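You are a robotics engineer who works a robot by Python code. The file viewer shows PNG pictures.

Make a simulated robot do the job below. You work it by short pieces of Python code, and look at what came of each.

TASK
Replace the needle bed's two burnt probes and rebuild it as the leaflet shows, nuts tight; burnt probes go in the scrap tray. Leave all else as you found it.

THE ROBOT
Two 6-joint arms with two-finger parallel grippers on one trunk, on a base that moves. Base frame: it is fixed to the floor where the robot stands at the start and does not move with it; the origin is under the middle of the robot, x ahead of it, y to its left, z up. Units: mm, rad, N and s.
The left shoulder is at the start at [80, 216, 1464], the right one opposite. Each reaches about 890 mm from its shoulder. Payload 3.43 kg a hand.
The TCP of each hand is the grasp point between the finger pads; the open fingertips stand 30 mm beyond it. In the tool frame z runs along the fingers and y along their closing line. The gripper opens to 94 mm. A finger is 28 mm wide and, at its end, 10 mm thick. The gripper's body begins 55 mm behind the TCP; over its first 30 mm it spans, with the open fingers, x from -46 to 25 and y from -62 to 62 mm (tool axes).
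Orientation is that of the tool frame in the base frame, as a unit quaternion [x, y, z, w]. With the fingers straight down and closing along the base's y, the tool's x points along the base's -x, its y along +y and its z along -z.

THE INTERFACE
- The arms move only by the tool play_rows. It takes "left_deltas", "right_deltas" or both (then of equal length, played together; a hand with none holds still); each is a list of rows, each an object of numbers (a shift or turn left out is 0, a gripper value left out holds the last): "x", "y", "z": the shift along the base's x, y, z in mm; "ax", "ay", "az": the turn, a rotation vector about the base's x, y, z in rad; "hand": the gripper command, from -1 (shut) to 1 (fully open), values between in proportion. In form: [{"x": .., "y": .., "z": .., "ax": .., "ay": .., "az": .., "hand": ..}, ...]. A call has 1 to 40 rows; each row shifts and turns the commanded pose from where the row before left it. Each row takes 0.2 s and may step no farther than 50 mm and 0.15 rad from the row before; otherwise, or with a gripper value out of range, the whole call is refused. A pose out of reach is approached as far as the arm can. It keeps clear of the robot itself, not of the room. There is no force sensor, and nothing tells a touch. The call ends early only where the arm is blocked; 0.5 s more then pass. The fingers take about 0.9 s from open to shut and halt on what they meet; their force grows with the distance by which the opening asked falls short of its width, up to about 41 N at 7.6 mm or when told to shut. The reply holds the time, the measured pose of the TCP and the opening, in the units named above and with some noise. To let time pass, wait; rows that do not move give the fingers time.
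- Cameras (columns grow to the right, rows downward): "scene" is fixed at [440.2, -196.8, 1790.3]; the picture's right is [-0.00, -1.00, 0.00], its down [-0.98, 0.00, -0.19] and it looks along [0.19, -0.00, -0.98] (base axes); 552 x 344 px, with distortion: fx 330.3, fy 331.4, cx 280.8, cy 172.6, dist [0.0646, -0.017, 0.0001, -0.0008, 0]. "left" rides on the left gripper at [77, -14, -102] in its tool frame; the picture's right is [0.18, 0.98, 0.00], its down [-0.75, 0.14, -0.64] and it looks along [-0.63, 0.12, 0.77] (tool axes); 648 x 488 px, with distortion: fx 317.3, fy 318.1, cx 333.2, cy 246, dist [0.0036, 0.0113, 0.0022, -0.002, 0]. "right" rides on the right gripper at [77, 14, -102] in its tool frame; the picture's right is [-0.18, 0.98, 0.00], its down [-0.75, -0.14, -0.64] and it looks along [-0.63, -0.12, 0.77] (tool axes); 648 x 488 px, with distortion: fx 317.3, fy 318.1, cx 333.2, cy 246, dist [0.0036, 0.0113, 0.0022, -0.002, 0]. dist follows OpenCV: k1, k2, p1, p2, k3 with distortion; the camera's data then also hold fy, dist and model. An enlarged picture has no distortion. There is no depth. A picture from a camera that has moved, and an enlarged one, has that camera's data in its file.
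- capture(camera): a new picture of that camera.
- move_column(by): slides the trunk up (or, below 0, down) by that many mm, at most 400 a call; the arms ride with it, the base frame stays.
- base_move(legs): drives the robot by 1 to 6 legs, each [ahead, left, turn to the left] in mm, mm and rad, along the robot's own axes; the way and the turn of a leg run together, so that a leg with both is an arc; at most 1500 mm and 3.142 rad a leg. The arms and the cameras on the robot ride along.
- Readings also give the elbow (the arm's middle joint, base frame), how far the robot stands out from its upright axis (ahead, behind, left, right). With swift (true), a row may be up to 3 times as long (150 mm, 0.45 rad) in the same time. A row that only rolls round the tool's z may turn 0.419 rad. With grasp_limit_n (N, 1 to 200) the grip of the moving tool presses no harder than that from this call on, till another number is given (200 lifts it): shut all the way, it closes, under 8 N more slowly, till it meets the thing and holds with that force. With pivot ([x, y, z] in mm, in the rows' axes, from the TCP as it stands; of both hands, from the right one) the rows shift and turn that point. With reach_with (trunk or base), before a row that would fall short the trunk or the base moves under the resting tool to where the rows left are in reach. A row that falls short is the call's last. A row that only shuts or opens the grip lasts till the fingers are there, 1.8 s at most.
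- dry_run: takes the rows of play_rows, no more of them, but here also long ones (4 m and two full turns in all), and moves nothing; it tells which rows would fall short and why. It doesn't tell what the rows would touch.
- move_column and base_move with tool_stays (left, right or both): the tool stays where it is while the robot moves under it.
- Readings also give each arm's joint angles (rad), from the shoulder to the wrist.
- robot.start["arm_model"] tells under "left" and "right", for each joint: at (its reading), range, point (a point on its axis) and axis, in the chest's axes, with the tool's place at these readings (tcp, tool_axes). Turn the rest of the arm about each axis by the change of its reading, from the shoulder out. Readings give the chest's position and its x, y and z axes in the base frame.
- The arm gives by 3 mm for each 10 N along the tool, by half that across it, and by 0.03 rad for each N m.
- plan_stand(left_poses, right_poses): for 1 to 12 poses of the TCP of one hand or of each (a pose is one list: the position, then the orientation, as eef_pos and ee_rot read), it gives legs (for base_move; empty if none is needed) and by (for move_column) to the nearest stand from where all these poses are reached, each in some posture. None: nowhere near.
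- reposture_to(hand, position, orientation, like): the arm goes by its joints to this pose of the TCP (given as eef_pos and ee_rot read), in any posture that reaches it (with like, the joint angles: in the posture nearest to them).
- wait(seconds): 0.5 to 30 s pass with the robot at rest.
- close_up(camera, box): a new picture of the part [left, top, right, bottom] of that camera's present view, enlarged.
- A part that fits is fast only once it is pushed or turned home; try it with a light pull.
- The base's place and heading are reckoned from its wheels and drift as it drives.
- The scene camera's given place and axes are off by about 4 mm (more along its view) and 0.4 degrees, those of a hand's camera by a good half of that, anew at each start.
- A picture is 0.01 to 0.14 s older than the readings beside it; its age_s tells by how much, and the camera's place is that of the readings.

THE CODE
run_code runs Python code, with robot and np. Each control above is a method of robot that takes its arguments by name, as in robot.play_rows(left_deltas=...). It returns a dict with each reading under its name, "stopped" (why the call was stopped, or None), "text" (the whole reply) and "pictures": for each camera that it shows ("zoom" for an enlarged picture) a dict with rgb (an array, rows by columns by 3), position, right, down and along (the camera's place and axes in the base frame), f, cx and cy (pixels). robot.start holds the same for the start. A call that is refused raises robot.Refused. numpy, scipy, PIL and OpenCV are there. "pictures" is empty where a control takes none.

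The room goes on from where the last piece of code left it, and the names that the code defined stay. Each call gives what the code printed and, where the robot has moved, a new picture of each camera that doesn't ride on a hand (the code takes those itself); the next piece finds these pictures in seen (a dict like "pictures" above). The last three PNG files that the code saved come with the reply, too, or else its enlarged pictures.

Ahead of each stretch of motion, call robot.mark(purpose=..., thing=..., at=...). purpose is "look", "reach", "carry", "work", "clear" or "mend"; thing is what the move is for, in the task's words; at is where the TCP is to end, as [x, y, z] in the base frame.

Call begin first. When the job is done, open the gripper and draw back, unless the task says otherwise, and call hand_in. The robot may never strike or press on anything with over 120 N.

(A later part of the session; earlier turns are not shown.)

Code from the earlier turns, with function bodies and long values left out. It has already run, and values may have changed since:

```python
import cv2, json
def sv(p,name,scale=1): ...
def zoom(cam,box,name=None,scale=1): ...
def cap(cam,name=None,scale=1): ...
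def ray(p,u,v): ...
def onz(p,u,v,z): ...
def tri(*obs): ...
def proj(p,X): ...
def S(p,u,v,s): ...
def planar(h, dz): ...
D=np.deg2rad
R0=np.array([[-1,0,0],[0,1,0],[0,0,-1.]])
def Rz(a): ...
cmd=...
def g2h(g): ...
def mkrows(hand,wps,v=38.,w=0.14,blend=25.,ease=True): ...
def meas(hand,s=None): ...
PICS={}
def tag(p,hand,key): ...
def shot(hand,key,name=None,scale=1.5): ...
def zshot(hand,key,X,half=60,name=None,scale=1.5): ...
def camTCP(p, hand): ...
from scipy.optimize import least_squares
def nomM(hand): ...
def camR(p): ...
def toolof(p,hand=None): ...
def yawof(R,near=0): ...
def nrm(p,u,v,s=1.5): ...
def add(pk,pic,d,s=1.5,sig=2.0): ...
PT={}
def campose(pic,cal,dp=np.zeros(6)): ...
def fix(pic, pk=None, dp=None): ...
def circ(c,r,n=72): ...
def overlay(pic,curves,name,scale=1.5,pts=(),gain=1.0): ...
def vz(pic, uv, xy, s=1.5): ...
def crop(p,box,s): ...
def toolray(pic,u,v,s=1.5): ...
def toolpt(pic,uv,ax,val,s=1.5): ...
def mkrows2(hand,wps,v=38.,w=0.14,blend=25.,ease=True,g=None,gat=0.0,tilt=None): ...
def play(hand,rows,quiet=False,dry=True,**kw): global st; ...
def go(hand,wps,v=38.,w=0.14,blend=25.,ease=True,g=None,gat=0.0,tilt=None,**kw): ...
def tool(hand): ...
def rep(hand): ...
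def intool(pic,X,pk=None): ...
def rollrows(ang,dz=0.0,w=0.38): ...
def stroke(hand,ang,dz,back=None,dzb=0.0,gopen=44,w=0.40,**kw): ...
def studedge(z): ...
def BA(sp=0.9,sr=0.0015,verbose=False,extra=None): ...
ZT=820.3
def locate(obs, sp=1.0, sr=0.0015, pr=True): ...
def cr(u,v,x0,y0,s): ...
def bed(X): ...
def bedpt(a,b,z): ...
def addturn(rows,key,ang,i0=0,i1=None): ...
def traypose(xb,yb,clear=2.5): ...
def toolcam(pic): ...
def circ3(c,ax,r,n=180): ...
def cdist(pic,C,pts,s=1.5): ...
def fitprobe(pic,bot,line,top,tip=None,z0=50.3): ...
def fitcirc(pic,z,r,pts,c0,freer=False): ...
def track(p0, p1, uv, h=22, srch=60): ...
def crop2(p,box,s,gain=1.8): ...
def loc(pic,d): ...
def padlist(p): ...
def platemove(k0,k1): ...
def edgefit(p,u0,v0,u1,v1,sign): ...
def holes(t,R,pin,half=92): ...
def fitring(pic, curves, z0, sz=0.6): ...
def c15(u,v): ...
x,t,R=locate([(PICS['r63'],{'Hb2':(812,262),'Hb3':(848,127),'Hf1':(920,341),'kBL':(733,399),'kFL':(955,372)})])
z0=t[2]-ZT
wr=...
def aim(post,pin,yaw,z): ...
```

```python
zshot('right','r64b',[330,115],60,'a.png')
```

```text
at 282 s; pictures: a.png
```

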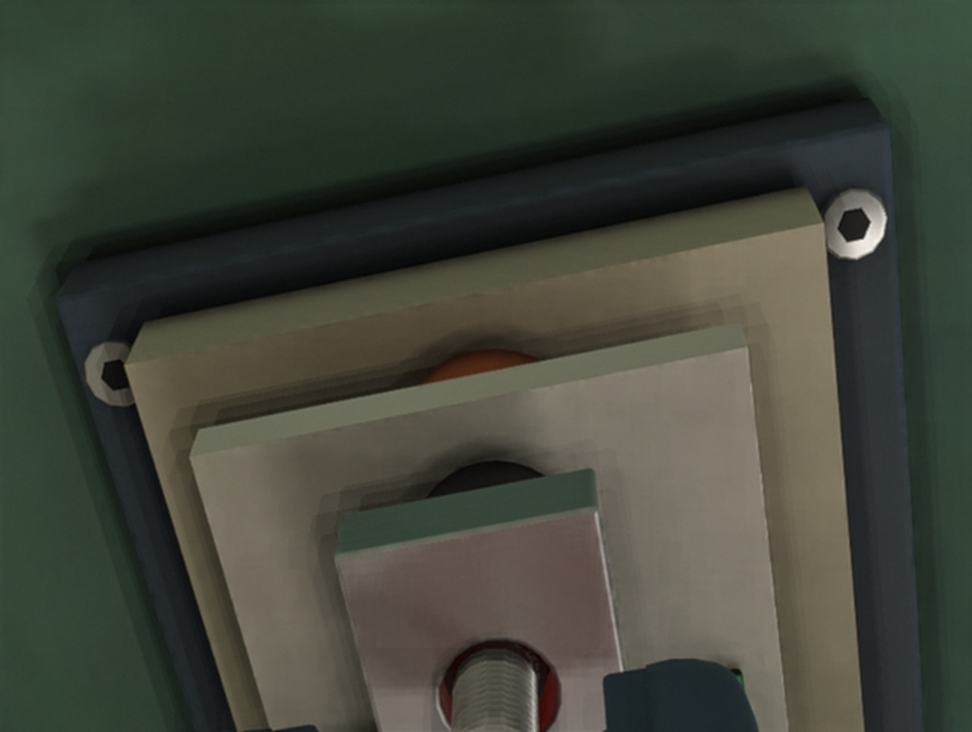

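```python
x,t,R=locate([(PICS['r64b'],{'scrFR':(854,224),'scrBR':(117,374),'blkFR':(823,222),'blkBR':(125,365)}),(PICS['r64'],{'railFRo':(352,259),'railFRi':(357,274),'blkR_bo':(56,320)})][:1])
print('washer - post',t+R@wr-PT['postR'])
q=fix(PICS['r64b'],dp=x)
for n,uv,z in [('barFR',(597,506),911.3),('barBR',(335,555),911.3),('plFR',(748,346),877.7),('plBR',(191,459),877.7)]:
    print(n,onz(q,*c15(*uv),z),PT[n])
q=fix(PICS['r64a'],dp=x)
P0=PT['postR']
overlay(q,[circ([P0[0],P0[1],z],4) for z in (911.3,916,921,926)]+[circ(t+R@wr,11),circ(t+R@(wr-[0,0,8.1]),4.3)],'a.png')
```

```text
locate res [ 0.59  0.45 -0.29  0.75 -0.32 -0.09  0.02 -1.  ] TCP [ 543.17 -156.67  972.38] -cmd [0.47 0.43 1.38] yaw 95.37 tilt [-0.82 -1.52]
washer - post [-0.17  0.16  4.33]
barFR [ 532.79 -172.34  911.3 ] [ 533.03 -172.53  911.72]
barBR [ 556.31 -169.96  911.3 ] [ 556.51 -170.1   911.22]
plFR [ 516.33 -174.1   877.7 ] [ 516.16 -174.27  877.42]
plBR [ 573.98 -167.84  877.7 ] [ 573.75 -168.53  877.36]
at 282 s; pictures: a.png
```

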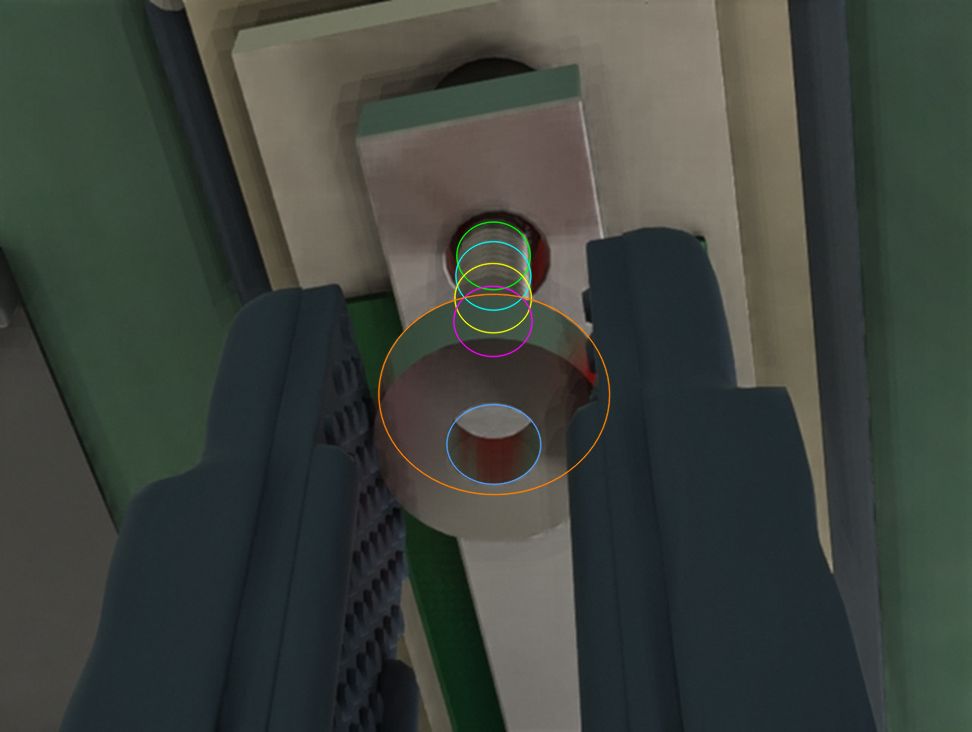

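```python
go('right',[dict(p=[542.8,-157.2,958])],v=4)
zshot('right','r65a',[330,190],70,'a.png')
```

```text
right t=283.0 cmd [ 542.8 -157.2  958. ] yaw 95.70 | cam-cmd [0.58 0.09 1.4 ] dyaw -0.36 tilt [-2.29 -1.1 ] | eef-cmd [ 0.4 -0.8  0.9] -0.43 gap 20.6 q [-0.211, -0.195, 0.0, 2.084, -0.002, -1.89, -1.452] chest 1462.6
at 283 s; pictures: scene, a.png
```

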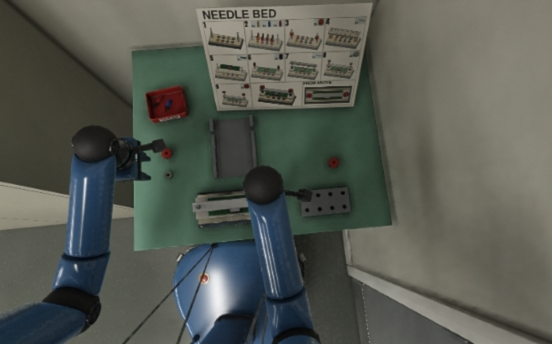

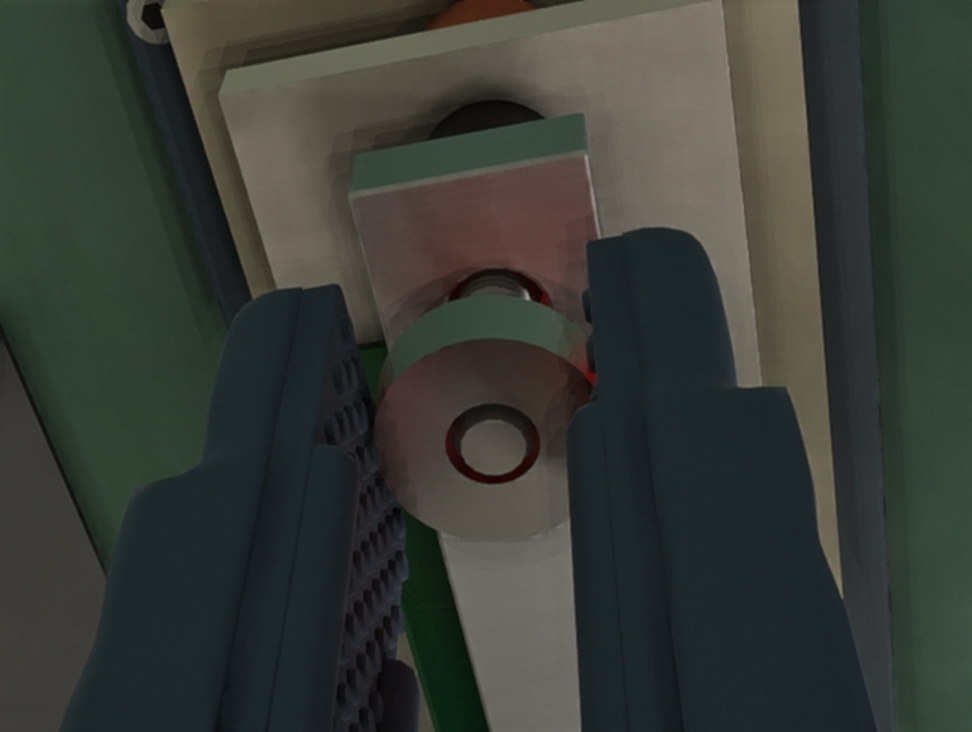

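```python
go('right',[dict(p=[542.8,-157.2,941.7])],v=6)
zshot('right','r66a',[330,190],70,'a.png')
# lobe phase of the right nut on the table
def lobes(q,c,z,r=14.2,n=720):
    a=np.linspace(0,2*np.pi,n,endpoint=False)
    X=np.stack([c[0]+r*np.cos(a),c[1]+r*np.sin(a),np.full(n,z)],1); uv=proj(q,X).astype(np.float32)
    im=q['rgb'].astype(np.float32); red=im[...,0]-im[...,1]
    s=cv2.remap(red,uv[None,:,0],uv[None,:,1],cv2.INTER_LINEAR)[0]
    F=(s*np.exp(12j*a)).mean(); return np.rad2deg(np.angle(F))/12%30,abs(F)
x,t,R=locate([(PICS['r63'],{'Hb2':(812,262),'Hb3':(848,127),'Hf1':(920,341),'kBL':(733,399),'kFL':(955,372)})],pr=False)
q3=fix(PICS['r63'],dp=x)
x,t,R=locate([(PICS['r62'],{'Hb2':(767,215),'Hb3':(789,94),'Hf1':(863,289),'kBL':(704,343),'kFL':(897,319)})],pr=False)
q2=fix(PICS['r62'],dp=x)
for zz in (833,834,835):
    c3=onz(q3,*c15(451,115),zz); c2=onz(q2,*c15(458,77),zz); print(zz,c3,c2,lobes(q3,c3,zz),lobes(q2,c2,zz))
ql=fix(PICS['l61']); cl=onz(ql,*c15(153,338),834.5); print('left',cl,lobes(ql,cl,834.5))
```

```text
right t=284.7 cmd [ 542.8 -157.2  941.7] yaw 95.70 | cam-cmd [0.5  1.74 0.9 ] dyaw -0.37 tilt [-0.25 -2.55] | eef-cmd [0.4 0.4 1.4] -0.27 gap 20.6 q [-0.211, -0.204, 0.0, 2.039, -0.002, -1.834, -1.452] chest 1463.8
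833 [ 665.78 -345.38  833.  ] [ 665.17 -345.55  833.  ] (np.float64(15.178766895576922), np.float64(15.359367898242954)) (np.float64(15.279415026333096), np.float64(14.409423714221333))
834 [ 665.67 -345.58  834.  ] [ 665.08 -345.7   834.  ] (np.float64(15.180428420572303), np.float64(16.072552647476193)) (np.float64(15.281081230107269), np.float64(14.561930546252206))
835 [ 665.56 -345.78  835.  ] [ 665.   -345.84  835.  ] (np.float64(15.175449111136073), np.float64(16.483802370978708)) (np.float64(15.28169496224541), np.float64(14.576373619347839))
left [689.34 150.45 834.5 ] (np.float64(5.179489221191408), np.float64(19.257044283173222))
at 285 s; pictures: scene, a.png
```

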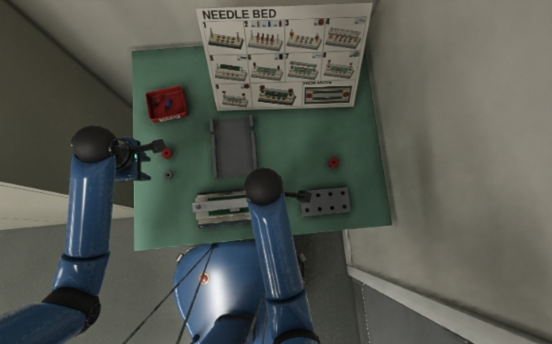

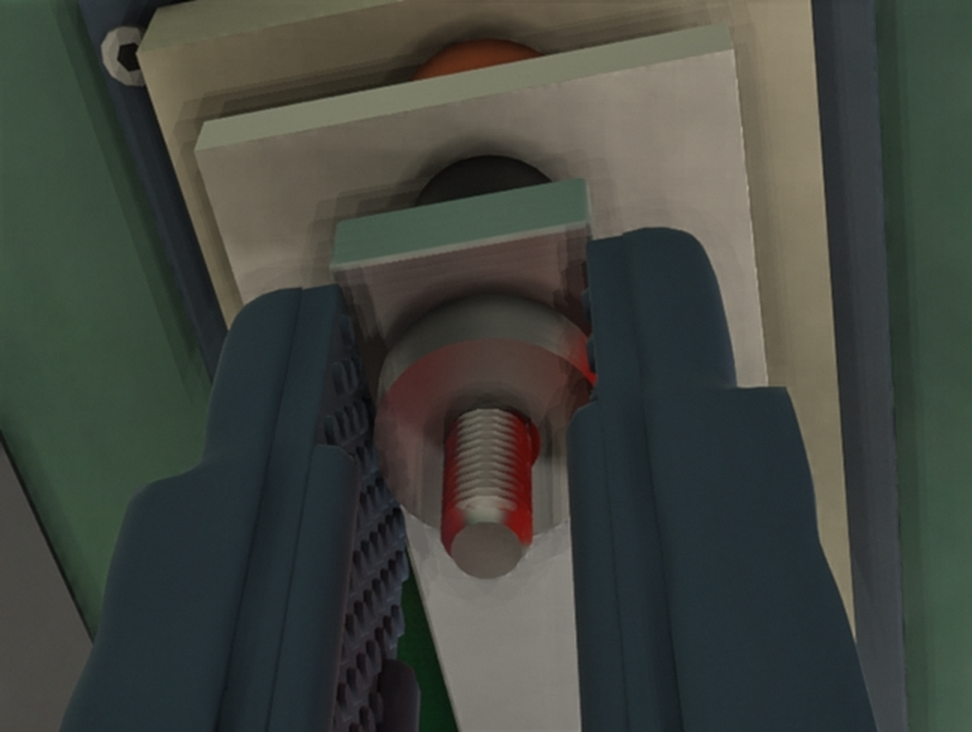

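```python
print('stud top z in tool',toolpt(PICS['r66a'],(486,550),0,wr[0]))
robot.mark(purpose='clear',thing='right washer',at=[542.8,-157.2,978])
play('right',[dict(hand=g2h(44))],quiet=True)
robot.mark(purpose='reach',thing='right nut',at=[665.3,-345.7,853.5])
go('right',[dict(p=[542.8,-157.2,982],b=12),dict(p=[600,-245,975],yaw=D(112),b=30),dict(p=[665.3,-347,915],yaw=D(135.2),b=20),dict(p=[665.3,-347,885])])
p=shot('right','r67','a.png')
robot.mark(purpose='reach',thing='left washer',at=[625.5,142.6,852.5])
go('left',[dict(p=[625.2,140.3,895],b=20),dict(p=[625.2,140.3,875])])
p=shot('left','l67','b.png')
zshot('left','l67a',[335,170],80,'c.png')
```

```text
stud top z in tool [-1.29 -0.72  7.31]
right t=288.2 cmd [ 665.3 -347.   885. ] yaw 135.20 | cam-cmd [-1.74  1.02 -0.17] dyaw -0.30 tilt [-3.38 -3.37] | eef-cmd [-1.9  0.8 -0.1] -0.12 gap 43.6 q [0.321, 0.168, 0.0, 1.447, -0.002, -1.616, -2.676] chest 1463.7
left t=289.4 cmd [625.2 140.3 875. ] yaw 95.70 | cam-cmd [0.17 3.25 1.15] dyaw 0.15 tilt [2.73 0.15] | eef-cmd [ 0.3  2.2 -0.7] 0.14 gap 39.6 q [-0.206, 0.019, 0.0, 1.599, -0.002, -1.616, 1.876] chest 1463.7
at 289 s; pictures: scene, a.png, b.png, c.png
```

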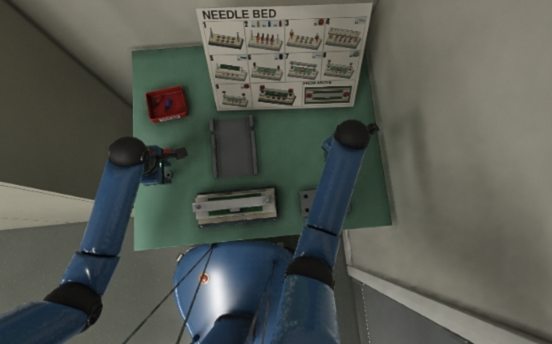

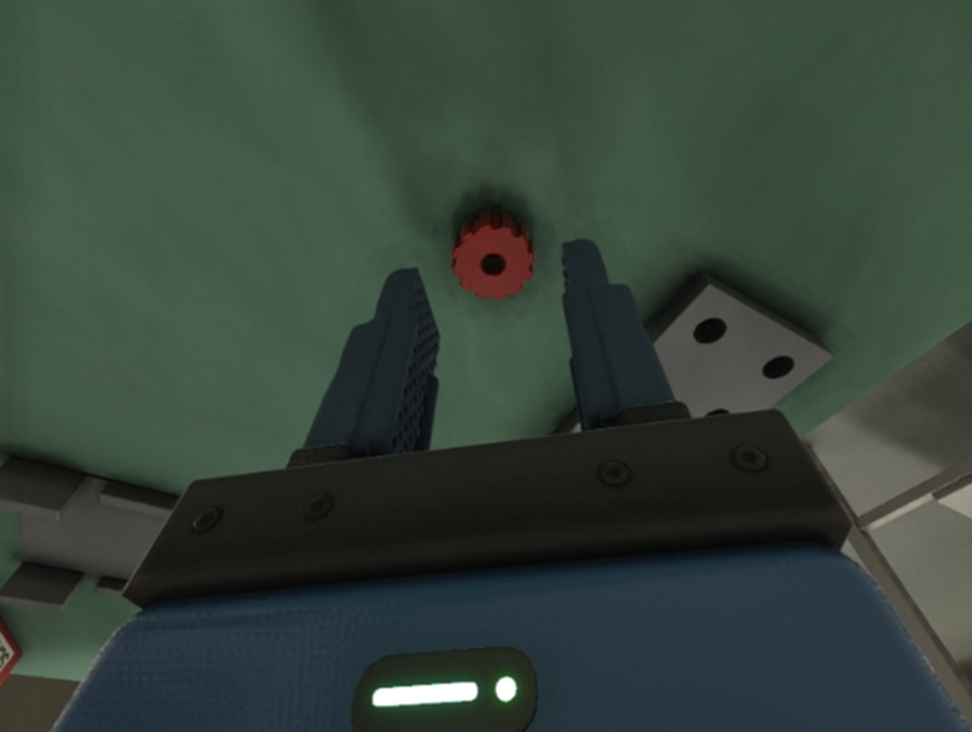

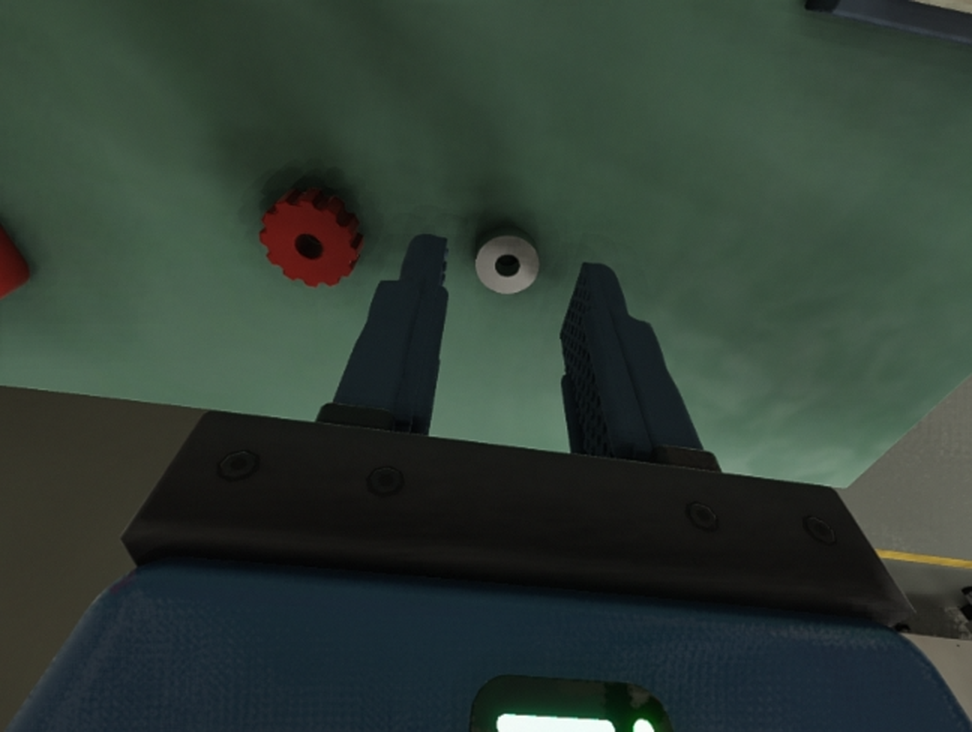

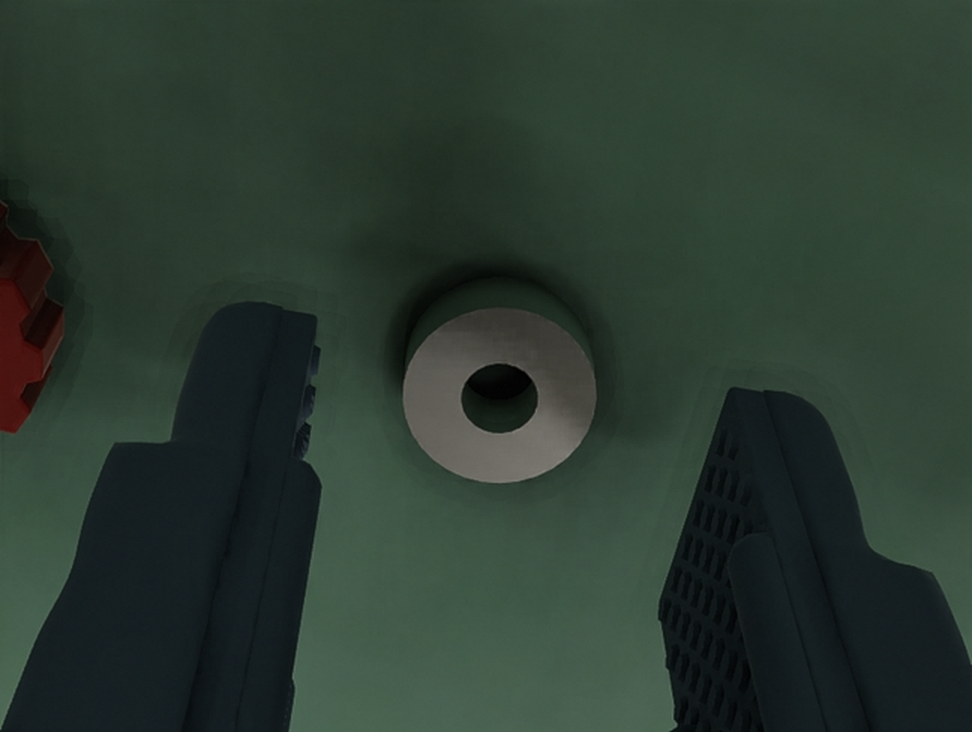

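```python
t,y,R=tool('left')
wl=fitring(PICS['l67a'],[(8.1,11,[(403,395),(597,395),(500,307),(500,483),(432,458),(568,458)]),(8.1,4.3,[(461,398),(538,398),(500,363),(500,433)]),(0,11,[(500,276)])],t[2]-ZT,1.0)
print(t,t+R@wl)
zoom('scene',[185,170,295,240],'a.png',1.5)
```

```text
in tool [-0.92 -0.12 55.47] res [-0.04  0.03  0.1   0.16 -0.06  0.42  0.49  0.11  0.45  0.3   0.1  -0.38]
[625.37 143.55 876.15] [625.54 144.49 820.68]
at 289 s; pictures: a.png
```

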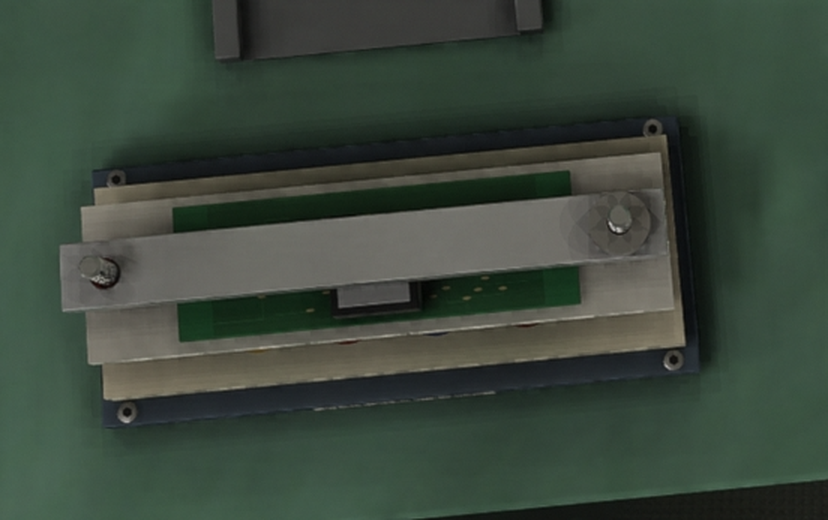

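```python
go('left',[dict(p=[625.3,141.0,851.5])],v=14)
play('left',[dict(hand=-1)])
p=shot('left','l68','a.png')
zshot('left','l68a',[340,195],70,'b.png')
```

```text
left t=290.4 cmd [625.3 141.  851.5] yaw 95.70 | cam-cmd [0.75 1.45 0.17] dyaw 0.20 tilt [ 0.28 -1.64] | eef-cmd [0.3 1.3 0.4] 0.14 gap 39.6 q [-0.202, 0.026, 0.0, 1.517, -0.002, -1.543, 1.874] chest 1463.7
left t=291.1 cmd [625.3 141.  851.5] yaw 95.70 | cam-cmd [0.74 1.96 0.26] dyaw 0.09 tilt [1.78 0.02] | eef-cmd [0.3 1.3 1. ] 0.14 gap 20.6 q [-0.202, 0.026, 0.0, 1.52, -0.002, -1.545, 1.874] chest 1463.7
at 291 s; pictures: scene, a.png, b.png
```

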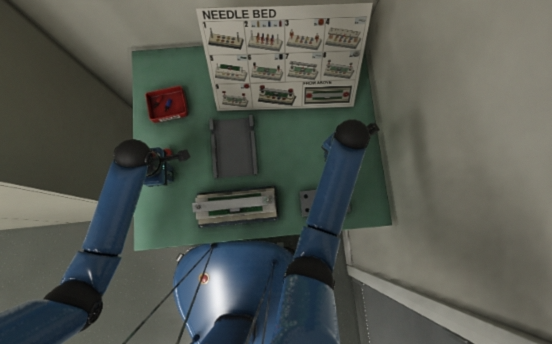

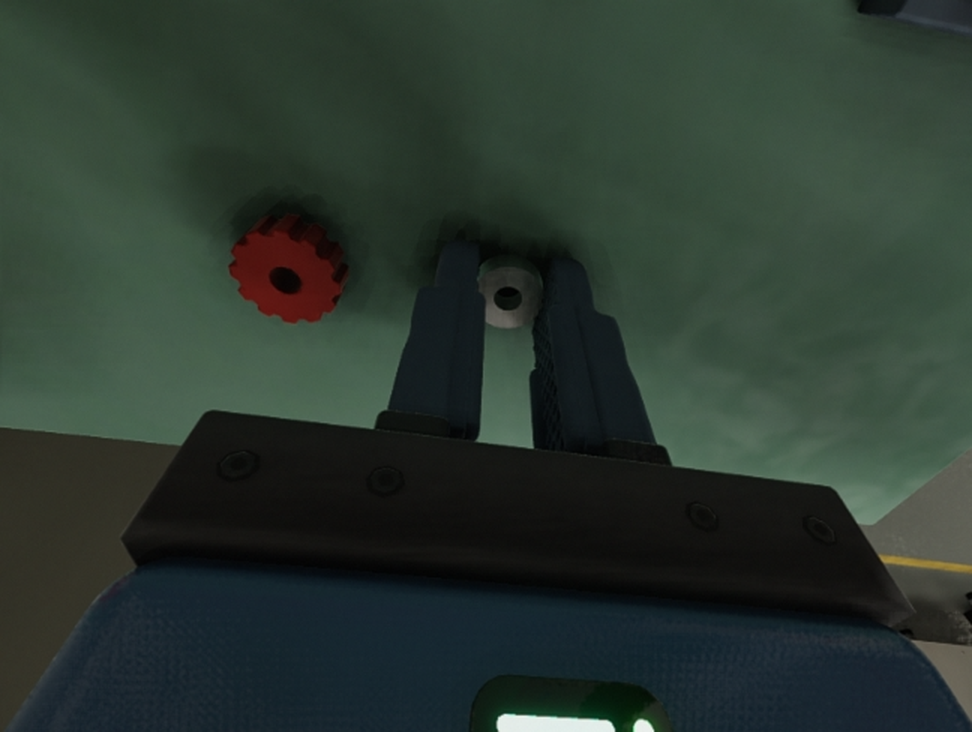

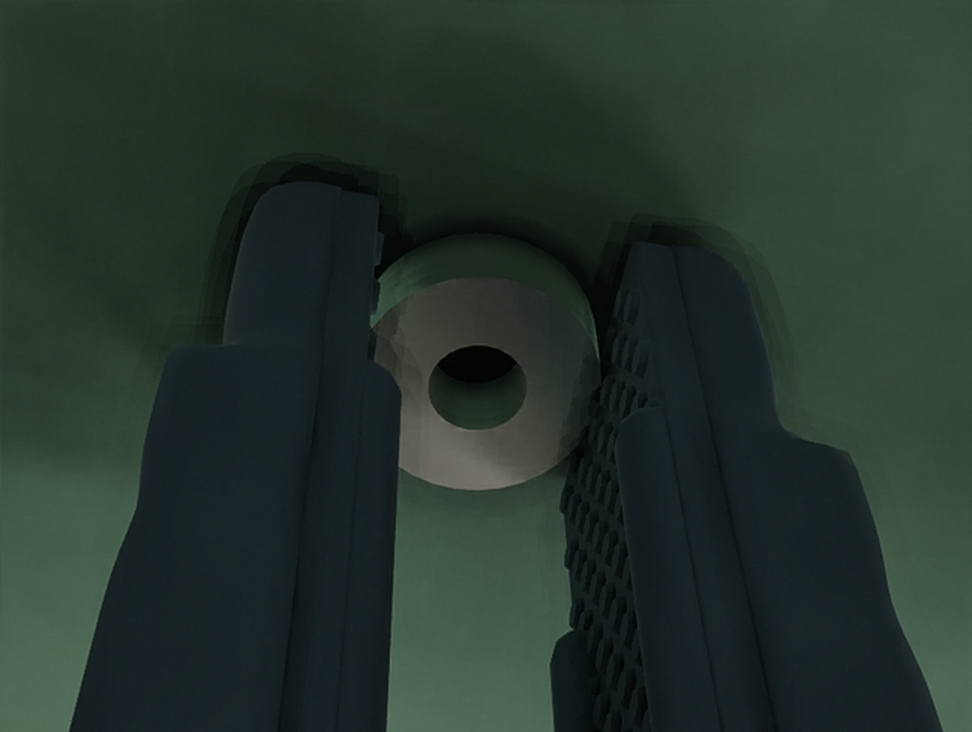

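```python
wl=fitring(PICS['l68a'],[(8.1,11,[(478,278),(601,385),(478,490),(410,472),(550,468)]),(8.1,4.35,[(428,388),(527,388),(478,345),(478,430)]),(0,11,[(482,233),(410,253),(560,262)])],31.5)
tg=aim(PT['postL'],wl,D(95.8),972); print(tg)
robot.mark(purpose='carry',thing='left washer',at=[tg[0],tg[1],942.8])
c=tg-[0.3,2.3,1]
go('left',[dict(p=[625.3,141,895]),dict(p=[562,70,980],b=35),dict(p=[c[0]+2,c[1]+2,980],b=10),dict(p=c)])
p=shot('left','l69','a.png')
zshot('left','l69a',[340,195],70,'b.png')
```

```text
in tool [-0.04 -0.42 32.5 ] res [-0.74 -0.56 -0.46 -1.09 -0.97  0.03  0.19  0.41 -0.21 -0.45 -1.18 -0.3   1.66]
[524.46  27.27 972.  ]
left t=293.2 cmd [524.16  24.97 971.  ] yaw 95.70 | cam-cmd [ 1.76  1.65 -0.24] dyaw 0.19 tilt [ 1.79 -0.04] | eef-cmd [ 0.94  1.63 -1.7 ] 0.14 gap 20.6 q [-0.641, -0.082, 0.0, 2.011, -0.002, -1.929, 2.311] chest 1463.7
at 293 s; pictures: scene, a.png, b.png
```

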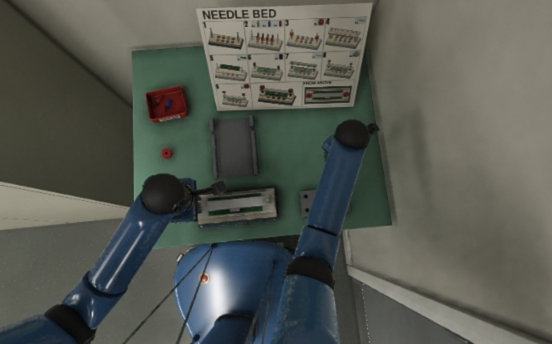

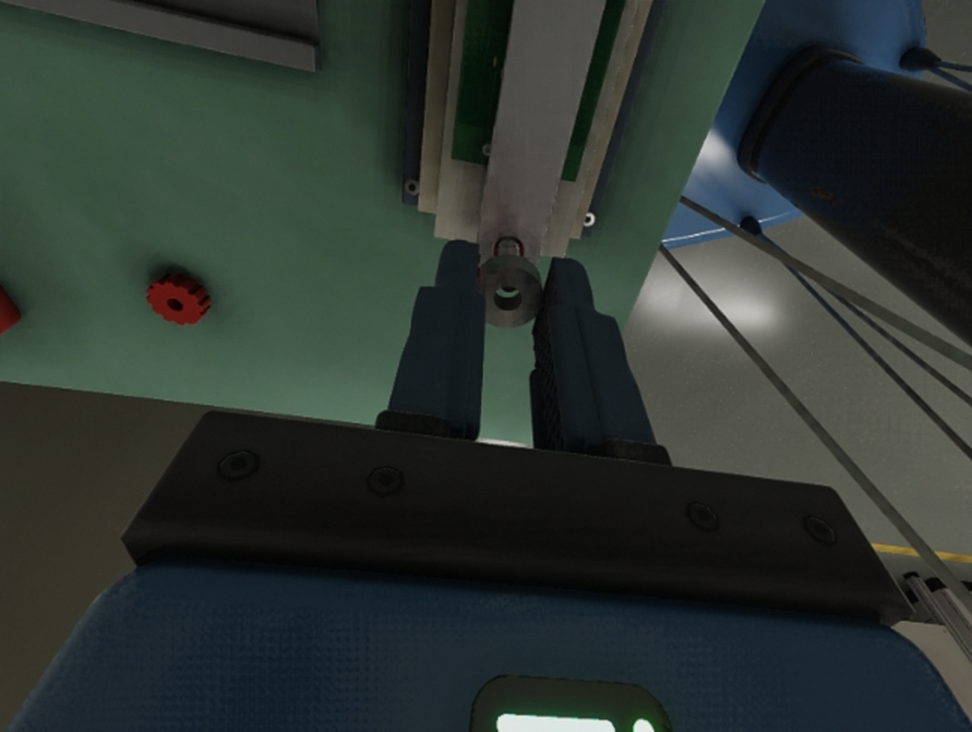

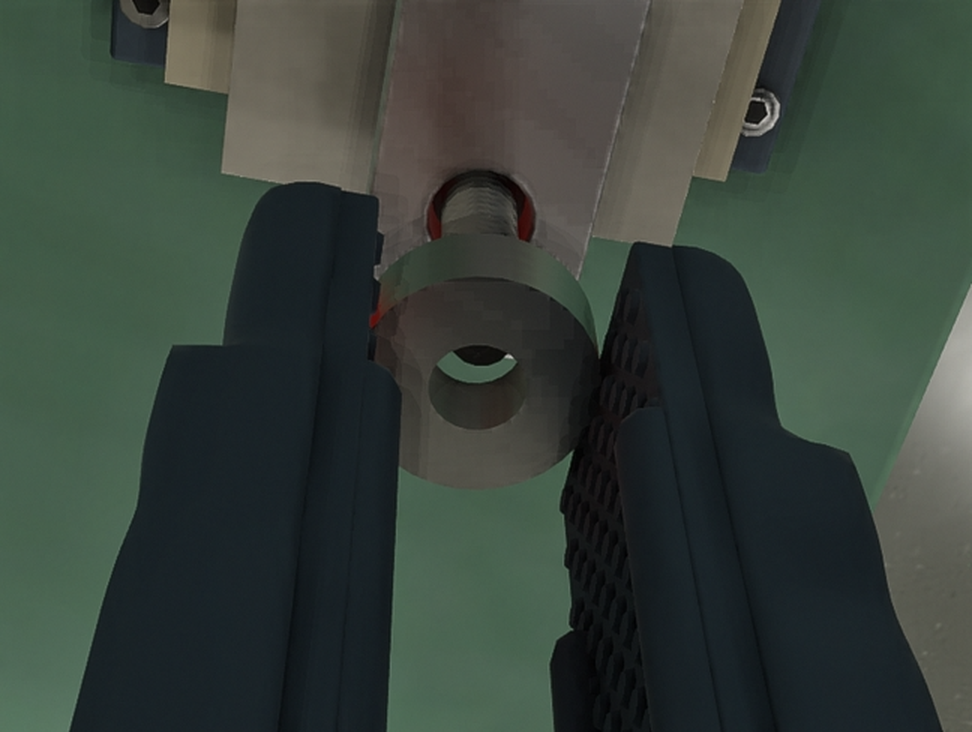

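```python
x,t,R=locate([(PICS['l69a'],{'scrFL':(758,112),'scrBL':(146,3),'blkFL':(725,181),'blkBL':(164,82)}),(PICS['l69'],{'railFLo':(315,71),'railFLi':(315,46)})])
for zz in (31.5,32.5):
    w=fitring(PICS['l68a'],[(8.1,11,[(478,278),(601,385),(478,490),(410,472),(550,468)]),(8.1,4.35,[(428,388),(527,388),(478,345),(478,430)]),(0,11,[(482,233),(410,253),(560,262)])],zz,0.01)
    print(zz,'washer - post',t+R@w-PT['postL'])
q=fix(PICS['l69a'],dp=x); P0=PT['postL']
for n,uv,z in [('plBL',(222,173),877.7)]: print(n,onz(q,*c15(*uv),z),PT[n])
overlay(q,[circ([P0[0],P0[1],z],4) for z in (911.3,916)]+[circ(P0,2.9),circ(t+R@wl,11),circ(t+R@(wl-[0,0,8.1]),4.3),circ([P0[0],P0[1],911.3],5.5)],'a.png',gain=1.5)
```

```text
locate res [-0.37  0.4   0.08 -0.79  0.2   0.46  0.61 -0.24 -0.21  0.41 -0.86  0.41] TCP [525.26  26.82 970.82] -cmd [ 1.1   1.85 -0.18] yaw 95.87 tilt [ 1.55 -0.03]
in tool [ 0.53 -0.56 31.5 ] res [-1.03 -0.91 -1.   -1.7  -1.44 -0.31  0.14  0.4  -0.53 -0.9  -1.71 -0.68  0.05]
31.5 washer - post [ 1.06 -1.    2.87]
in tool [-0.04 -0.42 32.5 ] res [-0.74 -0.56 -0.46 -1.09 -0.97  0.03  0.19  0.41 -0.21 -0.45 -1.17 -0.3   0.03]
32.5 washer - post [ 0.85 -0.45  1.87]
plBL [552.32  46.52 877.7 ] [551.93  45.71 877.78]
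at 293 s; pictures: a.png
```

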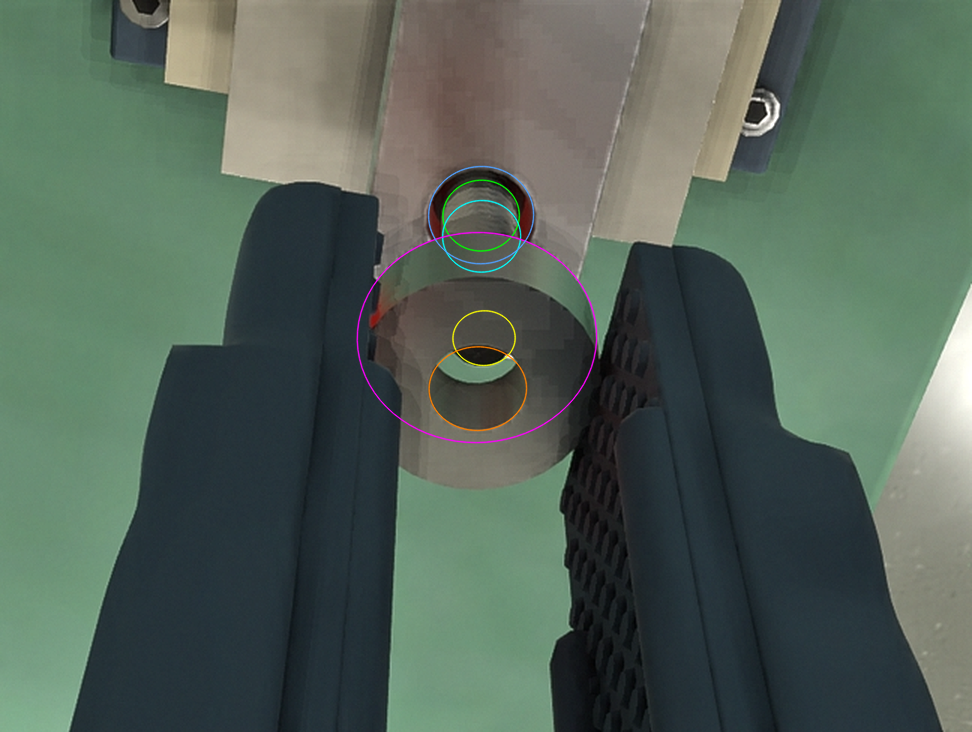

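```python
c=cmd['left']['p']+[-0.65,0.5,0]
go('left',[dict(p=[c[0],c[1],970],b=0.5,v=1.5),dict(p=[c[0],c[1],958])],v=4)
zshot('left','l70a',[340,195],70,'a.png')
```

```text
left t=294.4 cmd [523.51  25.47 958.  ] yaw 95.70 | cam-cmd [ 0.21  2.39 -1.13] dyaw 0.16 tilt [2.31 0.29] | eef-cmd [ 0.09  2.63 -1.1 ] 0.14 gap 20.6 q [-0.641, -0.096, 0.0, 1.981, -0.003, -1.885, 2.311] chest 1463.7
at 294 s; pictures: scene, a.png
```

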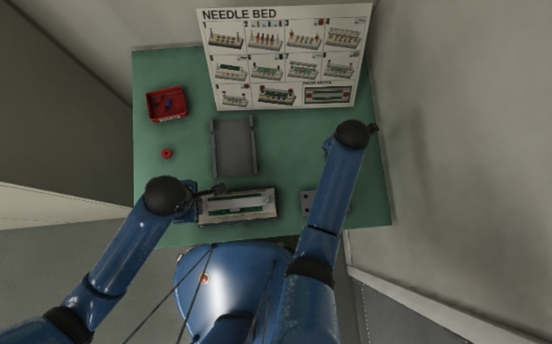

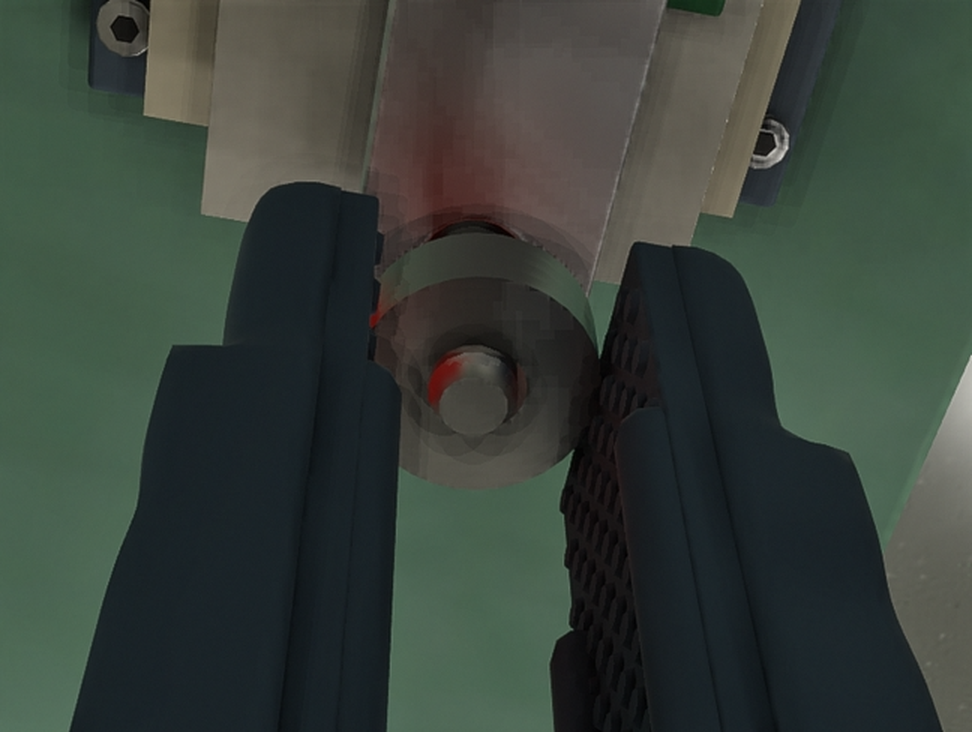

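```python
go('left',[dict(p=[523.8,25.4,943.2])],v=6)
zshot('left','l71a',[340,195],70,'a.png')
zshot('right','r71a',[330,175],70,'b.png')
```

```text
left t=295.5 cmd [523.8  25.4 943.2] yaw 95.70 | cam-cmd [1.19 2.1  0.77] dyaw 0.19 tilt [-0.35  0.81] | eef-cmd [0.4 1.4 0.6] 0.14 gap 20.6 q [-0.637, -0.098, 0.0, 1.941, -0.002, -1.845, 2.307] chest 1463.8
at 295 s; pictures: scene, a.png, b.png
```

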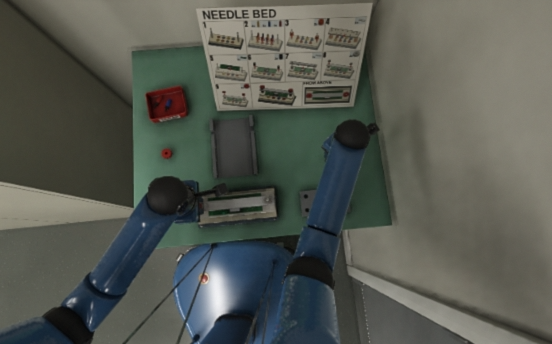

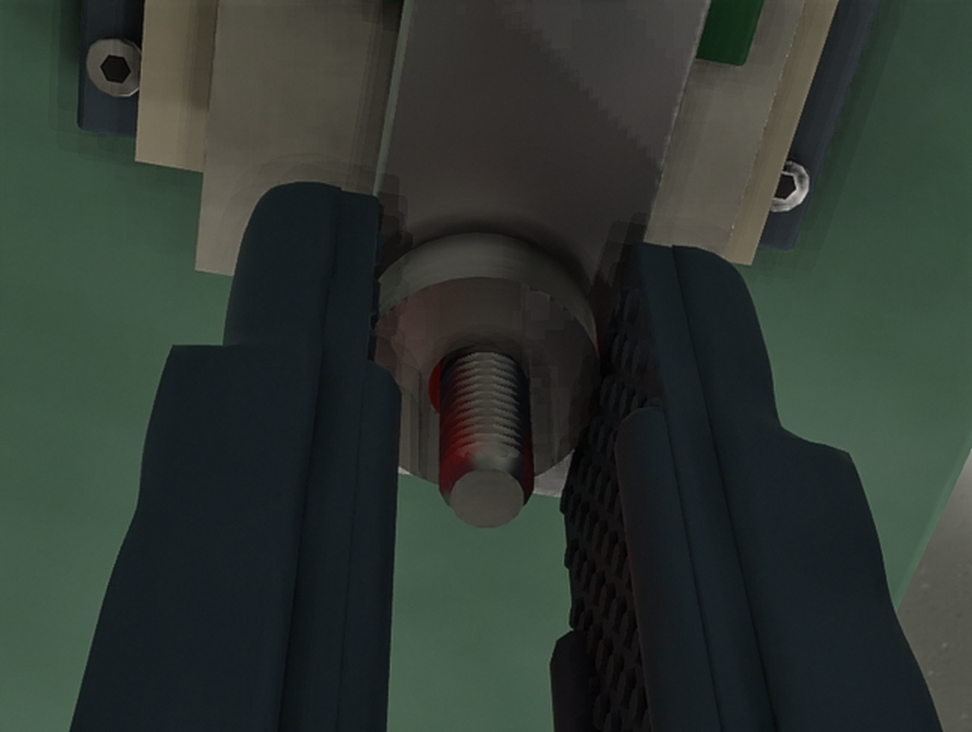

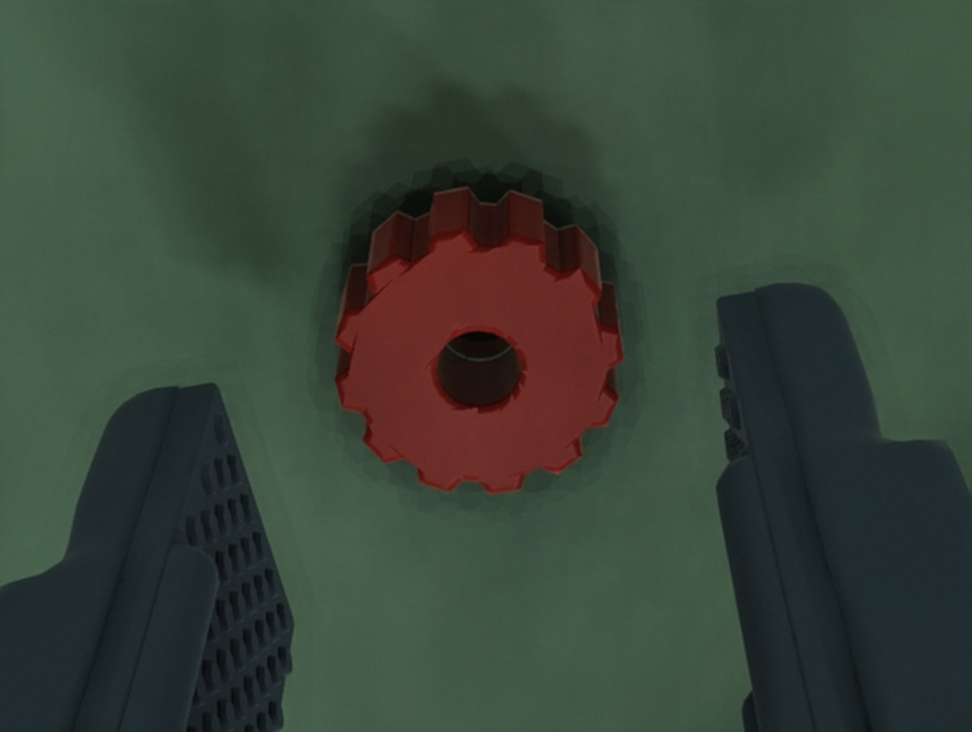

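```python
robot.mark(purpose='clear',thing='left washer',at=[523.8,25.4,980])
play('left',[dict(hand=g2h(44))],quiet=True)
robot.mark(purpose='reach',thing='left nut',at=[689.4,150.5,853.5])
go('left',[dict(p=[523.8,25.4,982],b=12),dict(p=[600,85,975],b=30),dict(p=[689,148.5,915],yaw=D(95.1),b=20),dict(p=[689,148.5,885])])
zshot('left','l72a',[340,175],70,'a.png')
zoom('scene',[185,170,295,240],'b.png',1.5)
t,y,R=tool('right')
zshot('right','r72a',[330,175],70,'c.png')
nr=fitring(PICS['r72a'],[(14.8,4.3,[(436,369),(520,369),(478,332),(478,405)])],t[2]-ZT,0.3)
print(t,t+R@nr)
```

```text
left t=298.5 cmd [689.  148.5 885. ] yaw 95.10 | cam-cmd [ 1.28  2.62 -3.13] dyaw 0.19 tilt [ 0.65 -4.24] | eef-cmd [ 2.6  3.  -3.3] 0.17 gap 43.7 q [-0.152, 0.197, 0.0, 1.401, 0.002, -1.597, 1.813] chest 1463.7
in tool [ 0.79 -1.51 64.47] res [ 0.15  0.16 -0.66 -0.71  0.04]
[ 663.63 -345.98  884.76] [ 665.11 -345.71  820.28]
at 298 s; pictures: scene, a.png, b.png, c.png
```

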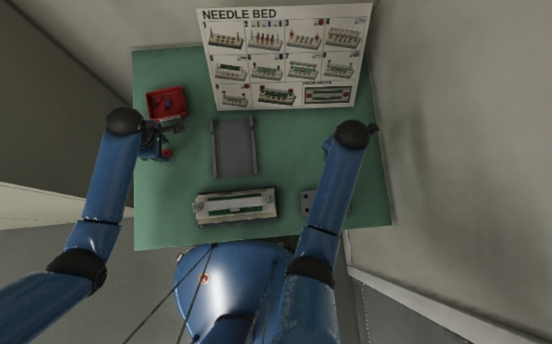

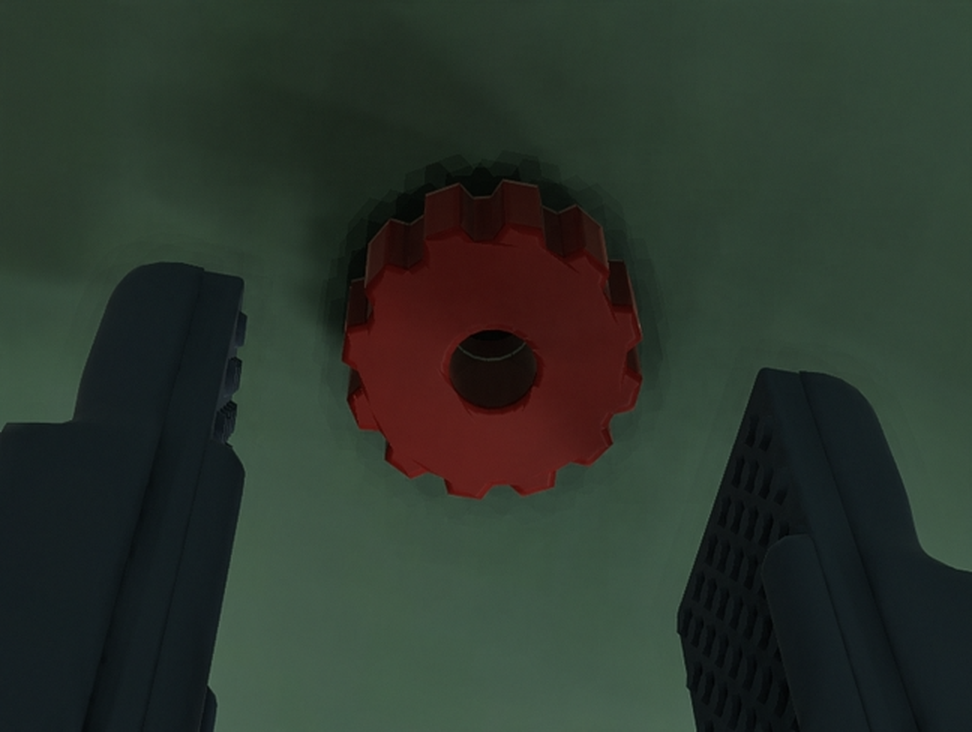

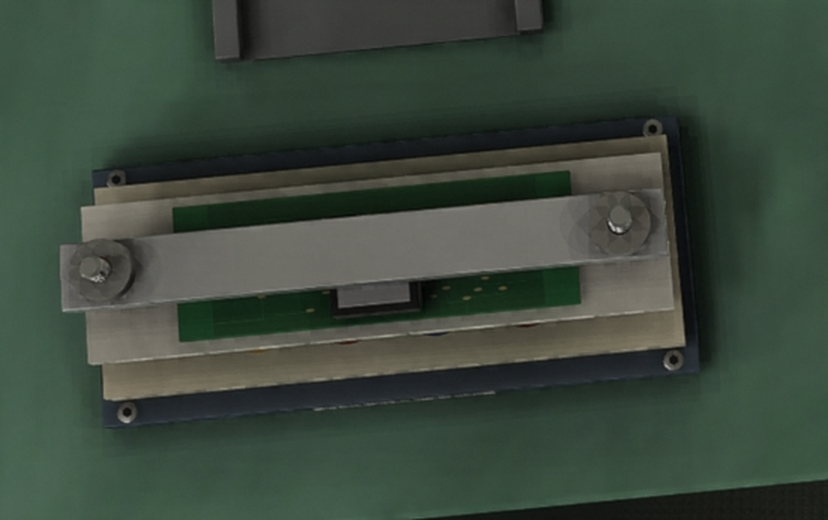

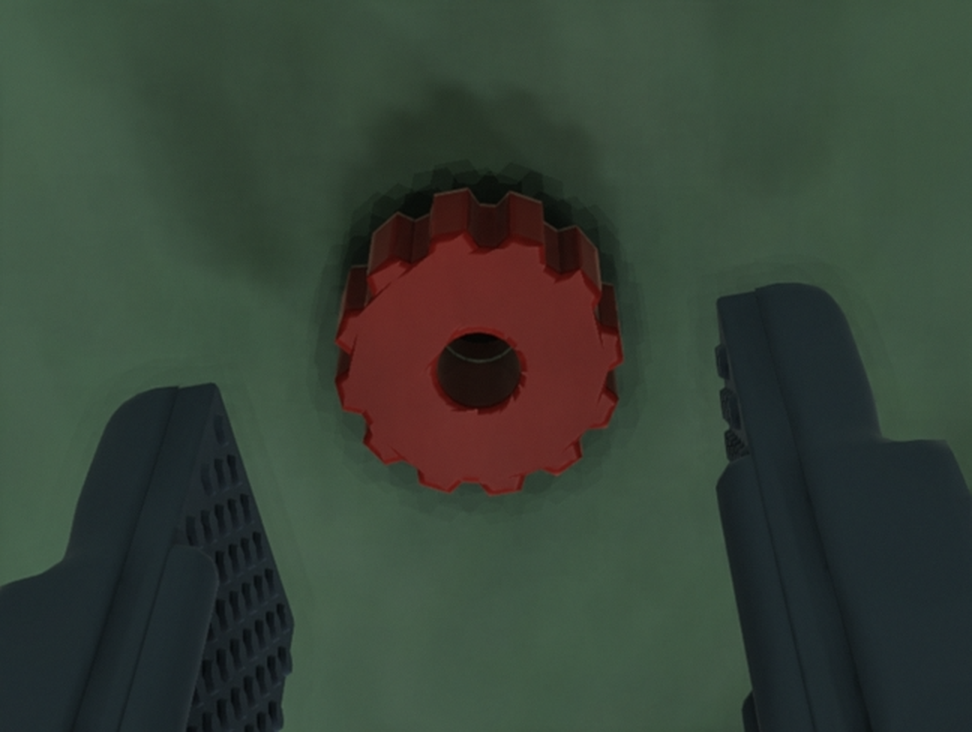

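```python
robot.mark(purpose='reach',thing='right nut',at=[665.1,-345.7,853.5])
go('right',[dict(p=[666.3,-346.7,853.6])],v=14)
zshot('right','r73a',[330,190],70,'a.png')
```

```text
right t=299.5 cmd [ 666.3 -346.7  853.6] yaw 135.20 | cam-cmd [-0.31 -0.15  1.09] dyaw -0.28 tilt [-1.87 -2.92] | eef-cmd [0.6 0.4 2. ] -0.23 gap 43.6 q [0.319, 0.183, 0.0, 1.333, -0.002, -1.518, -2.674] chest 1463.7
at 300 s; pictures: scene, a.png
```

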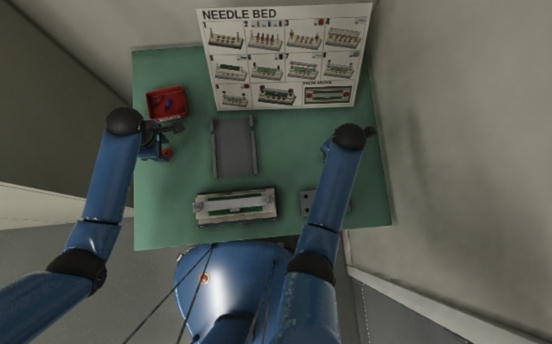

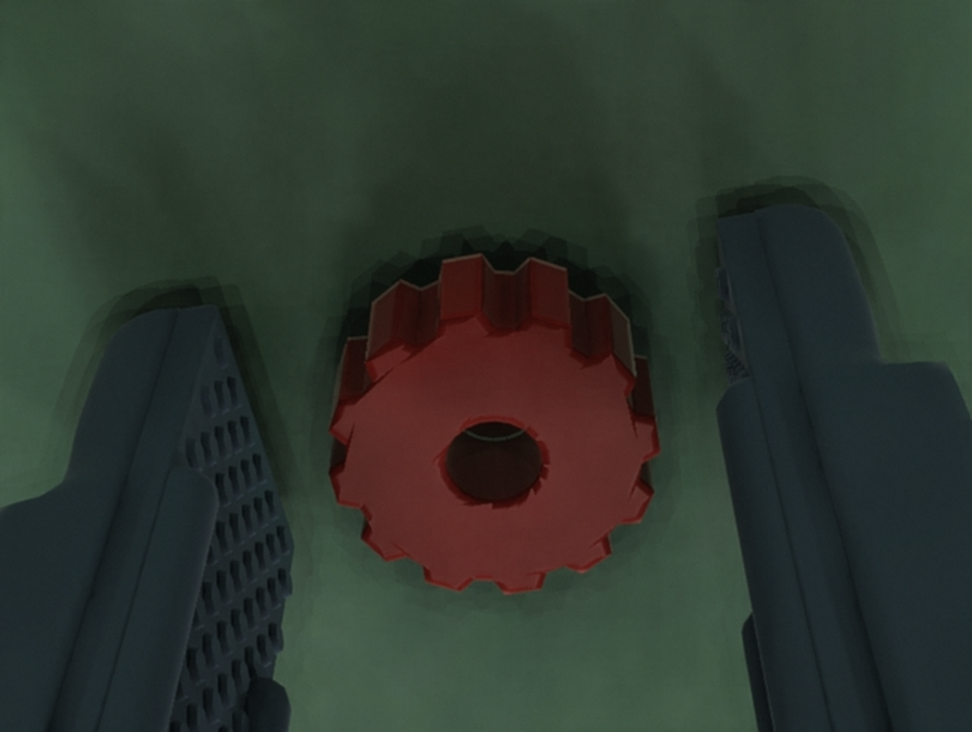

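```python
t,y,R=tool('right')
def fitnut(pic,hole,top,bot,z0,sz=0.6):
    tc=toolcam(pic)
    def f(x):
        return np.r_[cdist(tc,circ([x[0],x[1],x[2]-14.8],x[3],180),hole)/2,cdist(tc,circ([x[0],x[1],x[2]-14.3],x[4],180),top)/2,cdist(tc,circ([x[0],x[1],x[2]-x[5]],x[4],180),bot)/2,(x[2]-z0)/sz,(x[4]-15.1)/0.3,(x[5]-3.8)/1]
    s=least_squares(f,[0,0,z0,4.3,15,3.8]); print('nut in tool',s.x,'res',s.fun); return s.x[:3]
nr=fitnut(PICS['r73a'],[(445,463),(543,463),(494,421),(494,503)],[(331,432),(331,478),(659,452),(653,490),(505,594),(543,588),(462,590),(427,583)],[(482,254),(531,258),(443,260),(567,268)],t[2]-ZT)
print(t,t+R@nr)
```

```text
nut in tool [-1.01 -0.04 34.47  4.4  14.94  3.42] res [-0.04  0.11  0.89 -1.04 -0.84 -0.28 -0.58 -0.6   0.74  0.63 -0.06  1.04 -0.14 -0.4   0.32  0.43  0.12 -0.53 -0.38]
[ 665.99 -346.85  854.69] [ 665.25 -346.2   820.23]
at 300 s; pictures: none, as the robot has not moved
```

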